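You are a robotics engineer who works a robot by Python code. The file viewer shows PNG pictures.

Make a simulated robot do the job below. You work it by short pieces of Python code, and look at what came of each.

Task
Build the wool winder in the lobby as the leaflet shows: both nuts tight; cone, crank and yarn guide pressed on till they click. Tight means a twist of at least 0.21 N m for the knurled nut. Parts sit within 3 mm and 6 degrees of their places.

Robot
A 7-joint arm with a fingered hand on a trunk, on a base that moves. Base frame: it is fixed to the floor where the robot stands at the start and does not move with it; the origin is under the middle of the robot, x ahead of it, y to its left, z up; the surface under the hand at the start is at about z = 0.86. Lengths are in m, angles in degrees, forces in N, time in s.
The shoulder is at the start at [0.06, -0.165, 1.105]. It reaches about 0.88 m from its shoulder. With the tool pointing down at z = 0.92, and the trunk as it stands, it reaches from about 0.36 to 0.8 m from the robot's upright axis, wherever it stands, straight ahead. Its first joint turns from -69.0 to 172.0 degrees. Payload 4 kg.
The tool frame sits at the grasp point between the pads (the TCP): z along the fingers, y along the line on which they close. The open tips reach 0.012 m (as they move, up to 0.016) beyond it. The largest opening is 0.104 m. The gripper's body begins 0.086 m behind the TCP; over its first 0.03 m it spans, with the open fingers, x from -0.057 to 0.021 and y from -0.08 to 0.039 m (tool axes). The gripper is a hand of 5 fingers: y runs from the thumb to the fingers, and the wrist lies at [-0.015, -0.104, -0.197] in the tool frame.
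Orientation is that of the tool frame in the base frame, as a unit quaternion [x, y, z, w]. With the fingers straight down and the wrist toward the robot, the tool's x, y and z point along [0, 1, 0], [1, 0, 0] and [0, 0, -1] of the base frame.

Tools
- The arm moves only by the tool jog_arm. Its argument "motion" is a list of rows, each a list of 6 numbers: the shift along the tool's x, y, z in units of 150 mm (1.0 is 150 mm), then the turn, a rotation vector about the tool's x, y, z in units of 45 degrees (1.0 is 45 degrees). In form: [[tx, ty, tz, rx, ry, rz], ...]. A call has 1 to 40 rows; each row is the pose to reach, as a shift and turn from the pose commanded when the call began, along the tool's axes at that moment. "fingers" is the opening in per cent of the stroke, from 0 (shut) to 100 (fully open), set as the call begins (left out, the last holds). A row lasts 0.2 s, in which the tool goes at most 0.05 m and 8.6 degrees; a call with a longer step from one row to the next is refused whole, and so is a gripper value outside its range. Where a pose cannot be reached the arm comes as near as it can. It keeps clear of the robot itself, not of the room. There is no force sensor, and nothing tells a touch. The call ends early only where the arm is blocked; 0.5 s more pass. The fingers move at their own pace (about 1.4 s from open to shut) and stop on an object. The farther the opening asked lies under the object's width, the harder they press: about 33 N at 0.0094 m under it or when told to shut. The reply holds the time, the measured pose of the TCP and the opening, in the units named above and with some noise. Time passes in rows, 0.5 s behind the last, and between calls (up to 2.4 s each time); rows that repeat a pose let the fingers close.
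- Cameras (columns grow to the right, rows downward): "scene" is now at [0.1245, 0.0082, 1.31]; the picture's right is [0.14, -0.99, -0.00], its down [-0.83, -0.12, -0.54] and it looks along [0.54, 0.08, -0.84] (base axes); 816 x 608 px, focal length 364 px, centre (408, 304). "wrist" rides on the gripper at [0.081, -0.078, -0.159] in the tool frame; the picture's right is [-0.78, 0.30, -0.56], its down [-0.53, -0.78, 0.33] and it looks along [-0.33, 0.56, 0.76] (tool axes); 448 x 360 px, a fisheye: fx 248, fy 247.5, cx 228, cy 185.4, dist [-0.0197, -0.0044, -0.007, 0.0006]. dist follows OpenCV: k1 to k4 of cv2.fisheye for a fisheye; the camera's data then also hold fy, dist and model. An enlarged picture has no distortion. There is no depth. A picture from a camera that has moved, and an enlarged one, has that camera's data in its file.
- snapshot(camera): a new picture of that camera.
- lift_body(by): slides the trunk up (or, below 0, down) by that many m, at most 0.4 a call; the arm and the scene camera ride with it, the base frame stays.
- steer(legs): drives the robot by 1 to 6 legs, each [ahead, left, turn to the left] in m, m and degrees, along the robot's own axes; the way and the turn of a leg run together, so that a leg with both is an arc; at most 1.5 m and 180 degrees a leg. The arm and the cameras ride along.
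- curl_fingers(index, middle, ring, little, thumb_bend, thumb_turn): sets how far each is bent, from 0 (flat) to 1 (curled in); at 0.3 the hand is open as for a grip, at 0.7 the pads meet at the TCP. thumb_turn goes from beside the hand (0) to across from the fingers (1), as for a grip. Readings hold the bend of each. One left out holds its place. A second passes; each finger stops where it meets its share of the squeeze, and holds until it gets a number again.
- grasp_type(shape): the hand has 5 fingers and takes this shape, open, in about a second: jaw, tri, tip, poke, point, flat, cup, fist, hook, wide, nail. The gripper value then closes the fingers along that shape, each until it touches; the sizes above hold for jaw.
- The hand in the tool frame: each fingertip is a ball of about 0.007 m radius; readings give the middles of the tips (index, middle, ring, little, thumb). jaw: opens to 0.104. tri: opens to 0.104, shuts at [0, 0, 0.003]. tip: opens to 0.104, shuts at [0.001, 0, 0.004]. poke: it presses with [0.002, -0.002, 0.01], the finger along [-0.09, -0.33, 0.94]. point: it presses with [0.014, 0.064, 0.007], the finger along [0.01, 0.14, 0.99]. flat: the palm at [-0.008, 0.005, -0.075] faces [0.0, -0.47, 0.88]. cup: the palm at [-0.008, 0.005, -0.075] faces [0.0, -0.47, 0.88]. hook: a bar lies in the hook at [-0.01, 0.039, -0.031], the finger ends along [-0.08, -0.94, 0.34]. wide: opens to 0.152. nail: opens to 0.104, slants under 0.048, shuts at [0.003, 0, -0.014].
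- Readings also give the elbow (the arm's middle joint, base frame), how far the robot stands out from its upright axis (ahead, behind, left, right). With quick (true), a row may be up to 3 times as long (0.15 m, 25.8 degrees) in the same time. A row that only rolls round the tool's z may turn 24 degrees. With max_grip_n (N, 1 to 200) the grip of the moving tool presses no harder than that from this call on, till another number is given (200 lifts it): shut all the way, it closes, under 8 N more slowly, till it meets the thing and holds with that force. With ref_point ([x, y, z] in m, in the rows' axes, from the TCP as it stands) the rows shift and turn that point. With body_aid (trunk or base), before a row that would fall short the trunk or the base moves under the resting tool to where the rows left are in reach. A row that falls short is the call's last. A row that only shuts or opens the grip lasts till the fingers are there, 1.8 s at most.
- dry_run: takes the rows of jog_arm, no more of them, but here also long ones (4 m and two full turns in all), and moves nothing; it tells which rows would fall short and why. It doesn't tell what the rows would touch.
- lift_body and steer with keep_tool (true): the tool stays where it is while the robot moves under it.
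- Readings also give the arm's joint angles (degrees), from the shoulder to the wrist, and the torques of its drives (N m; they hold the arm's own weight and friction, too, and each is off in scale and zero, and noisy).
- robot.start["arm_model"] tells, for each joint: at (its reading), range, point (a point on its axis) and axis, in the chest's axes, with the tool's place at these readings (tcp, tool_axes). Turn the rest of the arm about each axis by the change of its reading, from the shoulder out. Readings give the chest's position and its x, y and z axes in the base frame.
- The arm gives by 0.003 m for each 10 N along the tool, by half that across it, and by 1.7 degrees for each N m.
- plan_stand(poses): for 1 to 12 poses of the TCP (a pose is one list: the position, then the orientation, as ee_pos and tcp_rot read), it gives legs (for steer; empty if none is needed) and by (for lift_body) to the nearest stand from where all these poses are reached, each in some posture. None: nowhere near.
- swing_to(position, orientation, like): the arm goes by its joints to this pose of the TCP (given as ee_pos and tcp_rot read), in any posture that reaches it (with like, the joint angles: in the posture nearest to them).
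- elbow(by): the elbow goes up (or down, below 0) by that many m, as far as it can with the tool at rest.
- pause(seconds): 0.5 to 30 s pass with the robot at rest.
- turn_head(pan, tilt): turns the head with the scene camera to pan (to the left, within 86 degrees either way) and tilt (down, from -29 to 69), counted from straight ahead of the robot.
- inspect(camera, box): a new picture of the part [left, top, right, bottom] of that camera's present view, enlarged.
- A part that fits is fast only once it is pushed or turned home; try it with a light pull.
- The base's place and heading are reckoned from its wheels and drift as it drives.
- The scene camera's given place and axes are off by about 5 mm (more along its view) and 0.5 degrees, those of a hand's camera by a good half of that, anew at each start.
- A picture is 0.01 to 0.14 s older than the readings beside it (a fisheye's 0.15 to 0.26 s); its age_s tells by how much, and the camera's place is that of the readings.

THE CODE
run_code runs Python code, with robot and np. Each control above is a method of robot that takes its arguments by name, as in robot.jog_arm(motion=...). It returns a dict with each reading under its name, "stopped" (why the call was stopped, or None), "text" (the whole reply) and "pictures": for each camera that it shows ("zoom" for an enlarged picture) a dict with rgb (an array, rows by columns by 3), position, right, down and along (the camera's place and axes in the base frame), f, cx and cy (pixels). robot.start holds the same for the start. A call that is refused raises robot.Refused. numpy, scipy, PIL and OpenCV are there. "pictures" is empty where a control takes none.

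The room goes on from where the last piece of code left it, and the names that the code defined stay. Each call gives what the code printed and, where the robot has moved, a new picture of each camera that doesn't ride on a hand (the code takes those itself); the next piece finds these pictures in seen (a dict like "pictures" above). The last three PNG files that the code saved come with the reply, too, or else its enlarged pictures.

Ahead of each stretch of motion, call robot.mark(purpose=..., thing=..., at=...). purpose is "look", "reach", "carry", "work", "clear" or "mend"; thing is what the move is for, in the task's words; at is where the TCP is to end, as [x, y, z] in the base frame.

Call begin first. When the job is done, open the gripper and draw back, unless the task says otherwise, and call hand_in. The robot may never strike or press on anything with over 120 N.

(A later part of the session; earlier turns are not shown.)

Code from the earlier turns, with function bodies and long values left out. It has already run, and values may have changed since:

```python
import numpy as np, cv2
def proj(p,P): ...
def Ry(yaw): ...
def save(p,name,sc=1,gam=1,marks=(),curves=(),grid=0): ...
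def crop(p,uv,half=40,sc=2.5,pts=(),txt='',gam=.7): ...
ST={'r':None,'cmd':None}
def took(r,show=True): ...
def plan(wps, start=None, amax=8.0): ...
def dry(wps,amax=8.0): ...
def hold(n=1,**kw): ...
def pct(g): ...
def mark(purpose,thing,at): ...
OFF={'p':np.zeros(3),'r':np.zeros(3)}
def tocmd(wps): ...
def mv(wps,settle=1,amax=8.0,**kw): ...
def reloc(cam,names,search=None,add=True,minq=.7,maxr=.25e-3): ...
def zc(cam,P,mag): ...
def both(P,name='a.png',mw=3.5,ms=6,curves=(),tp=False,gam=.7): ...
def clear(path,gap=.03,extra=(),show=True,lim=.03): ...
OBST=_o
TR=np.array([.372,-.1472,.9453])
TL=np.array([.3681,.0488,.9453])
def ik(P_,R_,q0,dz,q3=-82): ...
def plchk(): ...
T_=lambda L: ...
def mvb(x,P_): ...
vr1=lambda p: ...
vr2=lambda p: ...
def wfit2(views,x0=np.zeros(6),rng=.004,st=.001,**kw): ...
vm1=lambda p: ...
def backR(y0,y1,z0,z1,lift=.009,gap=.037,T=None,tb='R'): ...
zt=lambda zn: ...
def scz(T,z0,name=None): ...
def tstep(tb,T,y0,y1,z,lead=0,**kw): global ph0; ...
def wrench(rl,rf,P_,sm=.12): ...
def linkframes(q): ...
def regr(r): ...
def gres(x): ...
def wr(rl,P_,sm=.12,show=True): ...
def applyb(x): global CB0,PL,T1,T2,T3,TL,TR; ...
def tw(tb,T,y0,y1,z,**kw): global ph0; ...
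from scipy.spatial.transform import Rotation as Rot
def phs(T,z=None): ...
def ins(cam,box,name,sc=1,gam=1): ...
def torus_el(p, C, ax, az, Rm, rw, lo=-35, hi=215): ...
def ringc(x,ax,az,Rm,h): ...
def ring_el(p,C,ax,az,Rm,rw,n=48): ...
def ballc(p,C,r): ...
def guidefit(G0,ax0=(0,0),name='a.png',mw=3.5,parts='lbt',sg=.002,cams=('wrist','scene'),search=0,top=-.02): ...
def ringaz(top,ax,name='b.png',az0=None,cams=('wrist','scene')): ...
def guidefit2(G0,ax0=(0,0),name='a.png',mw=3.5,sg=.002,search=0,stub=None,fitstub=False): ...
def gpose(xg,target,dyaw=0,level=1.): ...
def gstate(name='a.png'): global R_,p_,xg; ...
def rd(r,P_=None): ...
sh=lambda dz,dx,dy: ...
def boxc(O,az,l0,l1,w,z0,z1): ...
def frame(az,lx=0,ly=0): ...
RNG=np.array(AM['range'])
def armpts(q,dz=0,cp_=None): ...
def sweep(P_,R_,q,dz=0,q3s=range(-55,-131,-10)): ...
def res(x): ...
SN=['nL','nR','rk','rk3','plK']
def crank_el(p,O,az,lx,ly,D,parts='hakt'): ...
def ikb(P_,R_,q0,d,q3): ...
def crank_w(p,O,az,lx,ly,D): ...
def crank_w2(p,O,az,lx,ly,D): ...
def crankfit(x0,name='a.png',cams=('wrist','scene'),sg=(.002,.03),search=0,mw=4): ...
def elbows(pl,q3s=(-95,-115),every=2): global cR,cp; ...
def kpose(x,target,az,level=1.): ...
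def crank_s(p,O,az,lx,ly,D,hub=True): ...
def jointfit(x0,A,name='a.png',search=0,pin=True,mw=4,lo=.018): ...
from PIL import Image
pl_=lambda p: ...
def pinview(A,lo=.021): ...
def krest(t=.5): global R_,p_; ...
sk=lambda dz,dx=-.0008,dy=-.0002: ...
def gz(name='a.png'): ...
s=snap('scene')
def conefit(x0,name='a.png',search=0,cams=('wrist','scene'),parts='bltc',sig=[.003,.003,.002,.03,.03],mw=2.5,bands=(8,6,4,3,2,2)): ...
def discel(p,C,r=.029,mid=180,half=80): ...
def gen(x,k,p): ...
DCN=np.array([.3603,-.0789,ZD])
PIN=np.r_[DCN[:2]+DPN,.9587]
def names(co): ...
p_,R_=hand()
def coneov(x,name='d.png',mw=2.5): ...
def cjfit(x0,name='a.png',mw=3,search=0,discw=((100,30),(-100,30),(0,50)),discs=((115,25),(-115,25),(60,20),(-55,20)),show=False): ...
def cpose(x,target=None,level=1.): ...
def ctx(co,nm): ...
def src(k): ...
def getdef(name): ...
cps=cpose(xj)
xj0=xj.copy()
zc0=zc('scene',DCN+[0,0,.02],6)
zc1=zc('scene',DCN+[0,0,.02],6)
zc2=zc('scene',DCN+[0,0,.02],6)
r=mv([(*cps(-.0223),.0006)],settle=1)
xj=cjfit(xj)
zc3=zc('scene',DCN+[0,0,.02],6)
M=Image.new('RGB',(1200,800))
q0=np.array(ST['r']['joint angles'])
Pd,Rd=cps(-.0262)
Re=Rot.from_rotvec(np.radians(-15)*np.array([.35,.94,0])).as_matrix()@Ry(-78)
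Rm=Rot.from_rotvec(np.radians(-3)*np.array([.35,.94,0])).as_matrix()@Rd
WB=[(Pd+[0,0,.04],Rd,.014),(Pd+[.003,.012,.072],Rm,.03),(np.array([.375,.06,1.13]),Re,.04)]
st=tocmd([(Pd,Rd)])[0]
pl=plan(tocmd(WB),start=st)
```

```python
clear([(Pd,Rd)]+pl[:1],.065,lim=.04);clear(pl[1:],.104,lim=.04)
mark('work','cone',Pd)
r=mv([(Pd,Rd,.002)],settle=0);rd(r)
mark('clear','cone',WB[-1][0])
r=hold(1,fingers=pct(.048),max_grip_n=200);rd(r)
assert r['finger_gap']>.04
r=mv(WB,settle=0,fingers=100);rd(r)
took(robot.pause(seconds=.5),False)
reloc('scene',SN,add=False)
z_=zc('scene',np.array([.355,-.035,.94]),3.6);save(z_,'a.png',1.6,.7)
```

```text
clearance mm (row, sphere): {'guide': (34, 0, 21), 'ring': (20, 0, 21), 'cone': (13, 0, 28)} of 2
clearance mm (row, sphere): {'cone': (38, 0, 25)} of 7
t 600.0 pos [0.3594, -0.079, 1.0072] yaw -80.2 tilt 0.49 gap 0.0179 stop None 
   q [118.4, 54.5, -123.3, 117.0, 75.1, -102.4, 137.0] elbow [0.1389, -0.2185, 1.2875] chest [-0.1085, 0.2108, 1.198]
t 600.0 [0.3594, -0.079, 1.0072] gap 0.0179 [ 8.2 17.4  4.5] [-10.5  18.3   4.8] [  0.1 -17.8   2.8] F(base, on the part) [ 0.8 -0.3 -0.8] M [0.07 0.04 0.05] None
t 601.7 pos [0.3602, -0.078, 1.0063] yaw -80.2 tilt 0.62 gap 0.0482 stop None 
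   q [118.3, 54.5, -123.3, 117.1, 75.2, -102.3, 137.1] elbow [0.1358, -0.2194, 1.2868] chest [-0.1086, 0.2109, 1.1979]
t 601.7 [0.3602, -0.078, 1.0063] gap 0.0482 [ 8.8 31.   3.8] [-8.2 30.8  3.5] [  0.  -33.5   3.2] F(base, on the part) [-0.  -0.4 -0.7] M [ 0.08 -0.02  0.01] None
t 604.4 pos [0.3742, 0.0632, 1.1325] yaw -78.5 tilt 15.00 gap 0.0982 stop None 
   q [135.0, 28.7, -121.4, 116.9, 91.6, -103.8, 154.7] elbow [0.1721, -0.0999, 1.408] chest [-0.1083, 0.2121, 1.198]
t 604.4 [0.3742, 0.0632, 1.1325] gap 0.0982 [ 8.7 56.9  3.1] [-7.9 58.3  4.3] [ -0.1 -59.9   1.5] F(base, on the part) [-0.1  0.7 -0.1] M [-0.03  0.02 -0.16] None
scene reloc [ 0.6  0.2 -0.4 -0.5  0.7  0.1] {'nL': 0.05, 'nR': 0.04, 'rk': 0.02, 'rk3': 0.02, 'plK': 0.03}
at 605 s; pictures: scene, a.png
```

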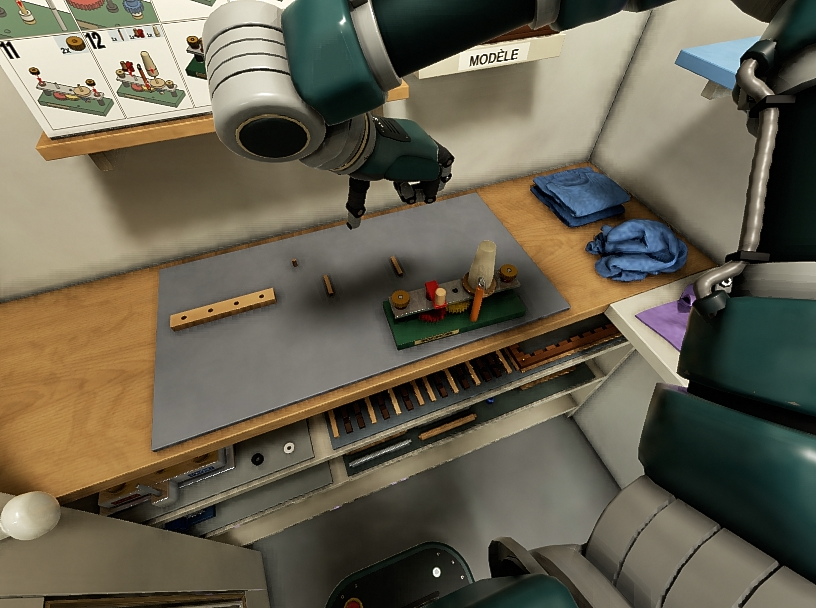

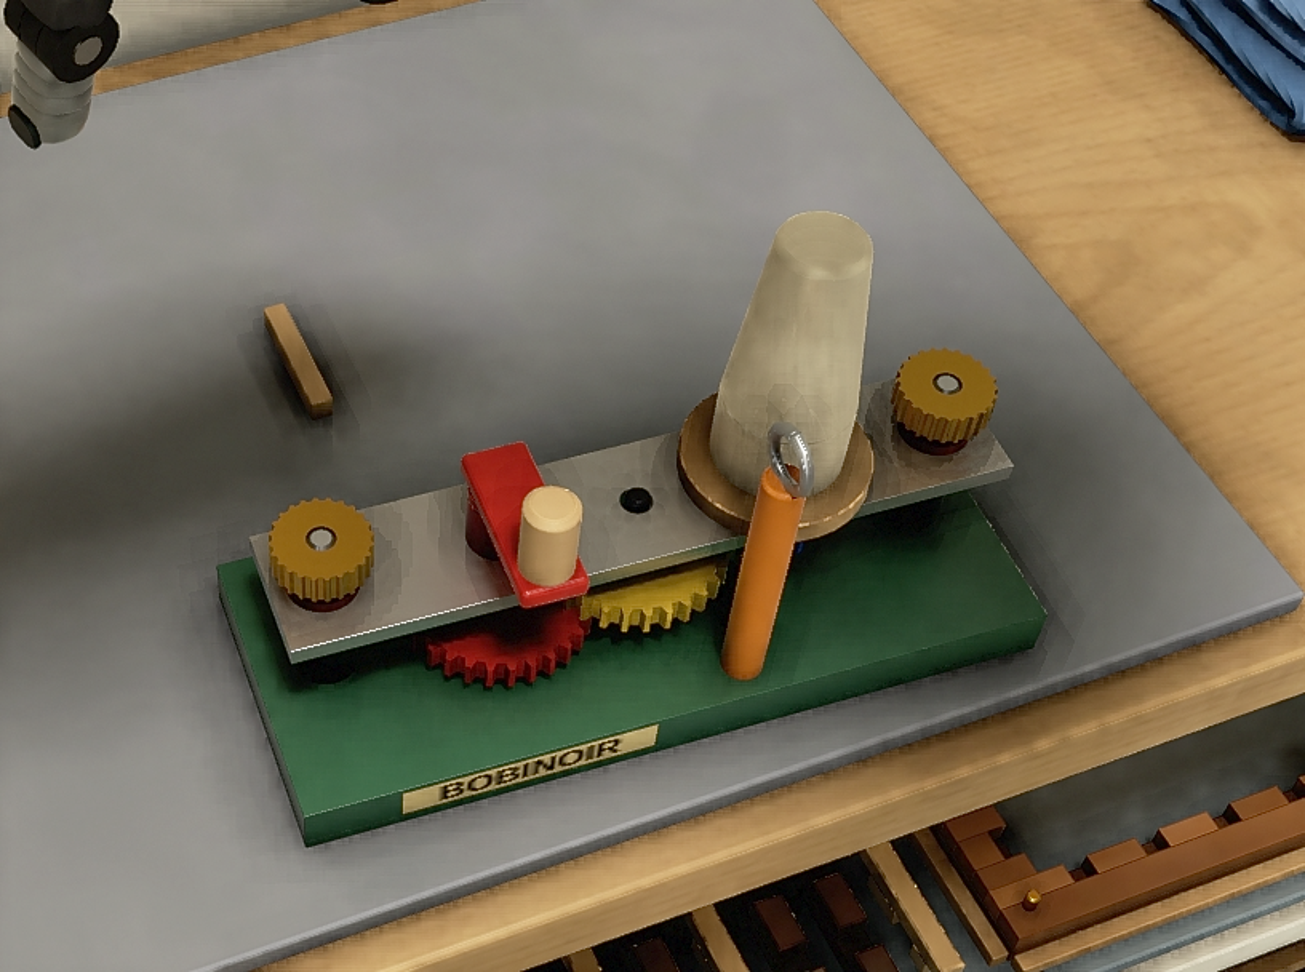

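```python
krest(0);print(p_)
xj=cjfit([*xj0[:5]],name='a.png',mw=4,discw=((100,30),(-100,30),(0,50)));xj=cjfit(xj,name='a.png',mw=4)
try: print('nut phases',phs(TL,.945),phs(TR,.945))
except Exception as e: print('phs',e)
print(getdef('phs')[1] if getdef('phs') else '')
both(np.array([.355,-.035,.935]),'b.png',mw=1.5,ms=3.6)
Image.fromarray(s['rgb'][10:135,10:390]).resize((1520,500),Image.LANCZOS).save('c.png')
```

```text
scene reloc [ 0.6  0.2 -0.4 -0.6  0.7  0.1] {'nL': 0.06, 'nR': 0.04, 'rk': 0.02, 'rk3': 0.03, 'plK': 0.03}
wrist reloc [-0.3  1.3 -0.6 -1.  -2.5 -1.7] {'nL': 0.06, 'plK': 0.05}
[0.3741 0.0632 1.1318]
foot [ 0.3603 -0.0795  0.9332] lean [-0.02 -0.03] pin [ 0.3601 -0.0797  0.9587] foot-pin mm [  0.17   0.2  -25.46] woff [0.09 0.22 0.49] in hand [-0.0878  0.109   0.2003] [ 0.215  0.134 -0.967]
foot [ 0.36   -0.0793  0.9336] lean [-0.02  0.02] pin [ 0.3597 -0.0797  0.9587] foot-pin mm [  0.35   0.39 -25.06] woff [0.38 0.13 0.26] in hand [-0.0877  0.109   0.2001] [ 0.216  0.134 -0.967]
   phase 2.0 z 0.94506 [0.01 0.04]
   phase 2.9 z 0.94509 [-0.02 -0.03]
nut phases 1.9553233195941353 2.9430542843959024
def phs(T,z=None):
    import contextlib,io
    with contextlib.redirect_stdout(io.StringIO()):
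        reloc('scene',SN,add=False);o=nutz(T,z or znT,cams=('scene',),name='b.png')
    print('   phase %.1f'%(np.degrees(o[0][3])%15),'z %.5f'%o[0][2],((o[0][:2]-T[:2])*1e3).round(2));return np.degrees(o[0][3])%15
at 605 s; pictures: a.png, b.png, c.png
```

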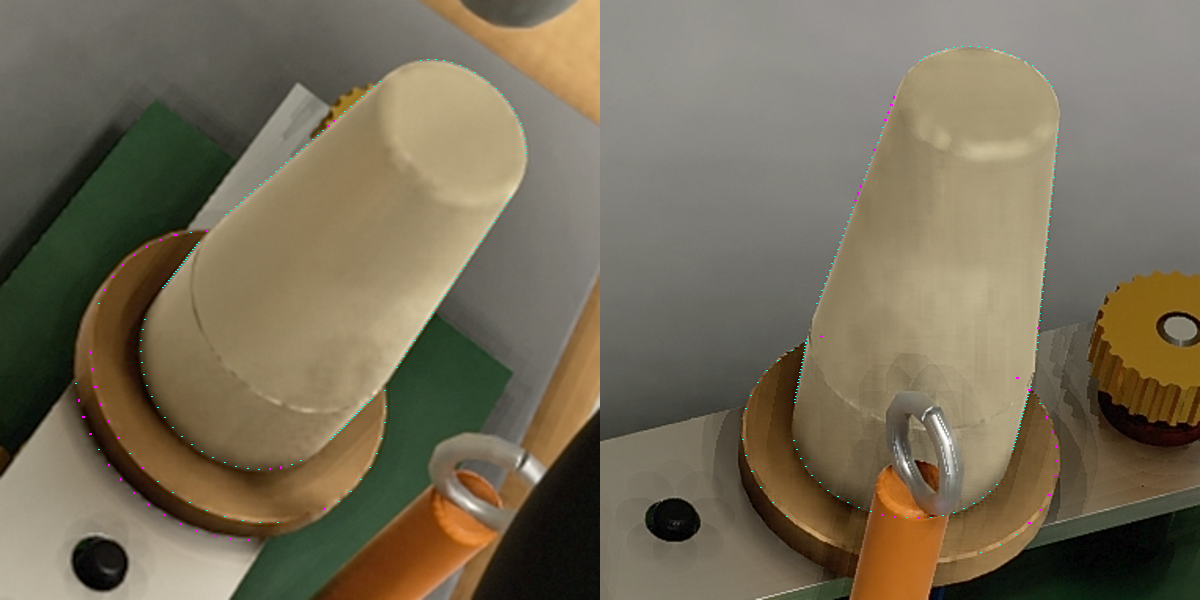

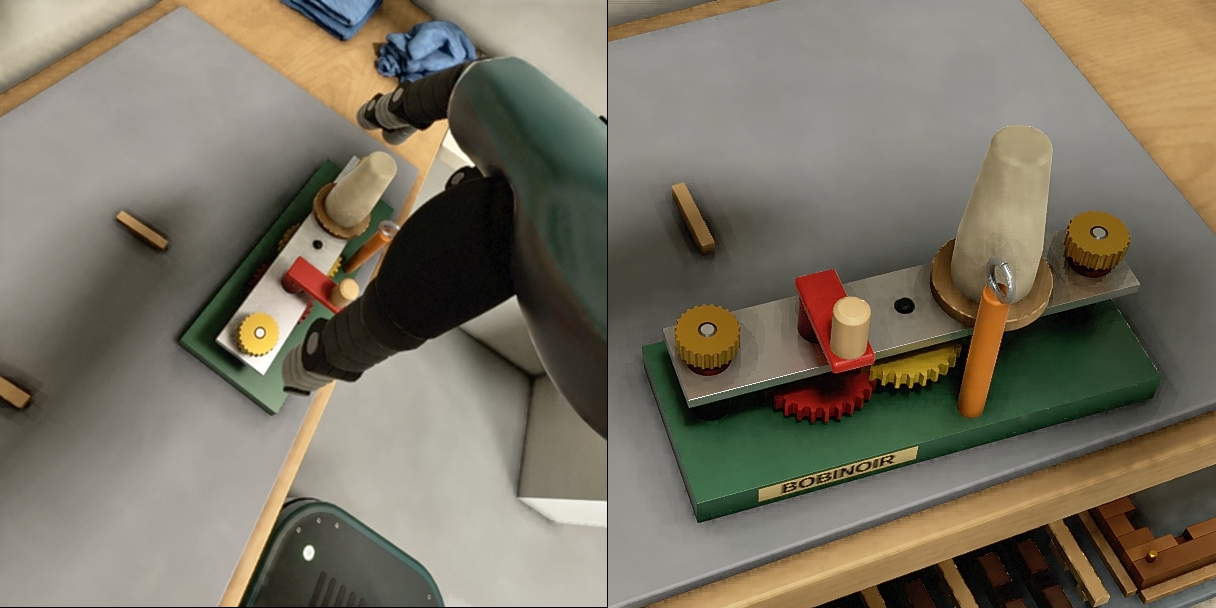

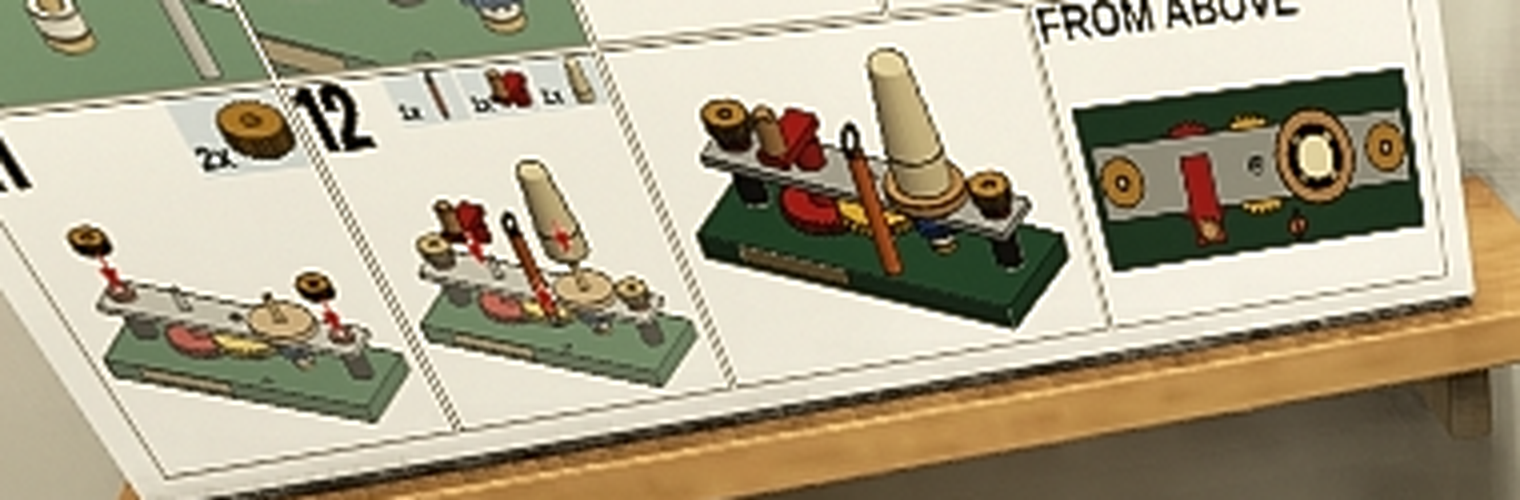

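Request:
hand_in()

```text
Handed in.
```

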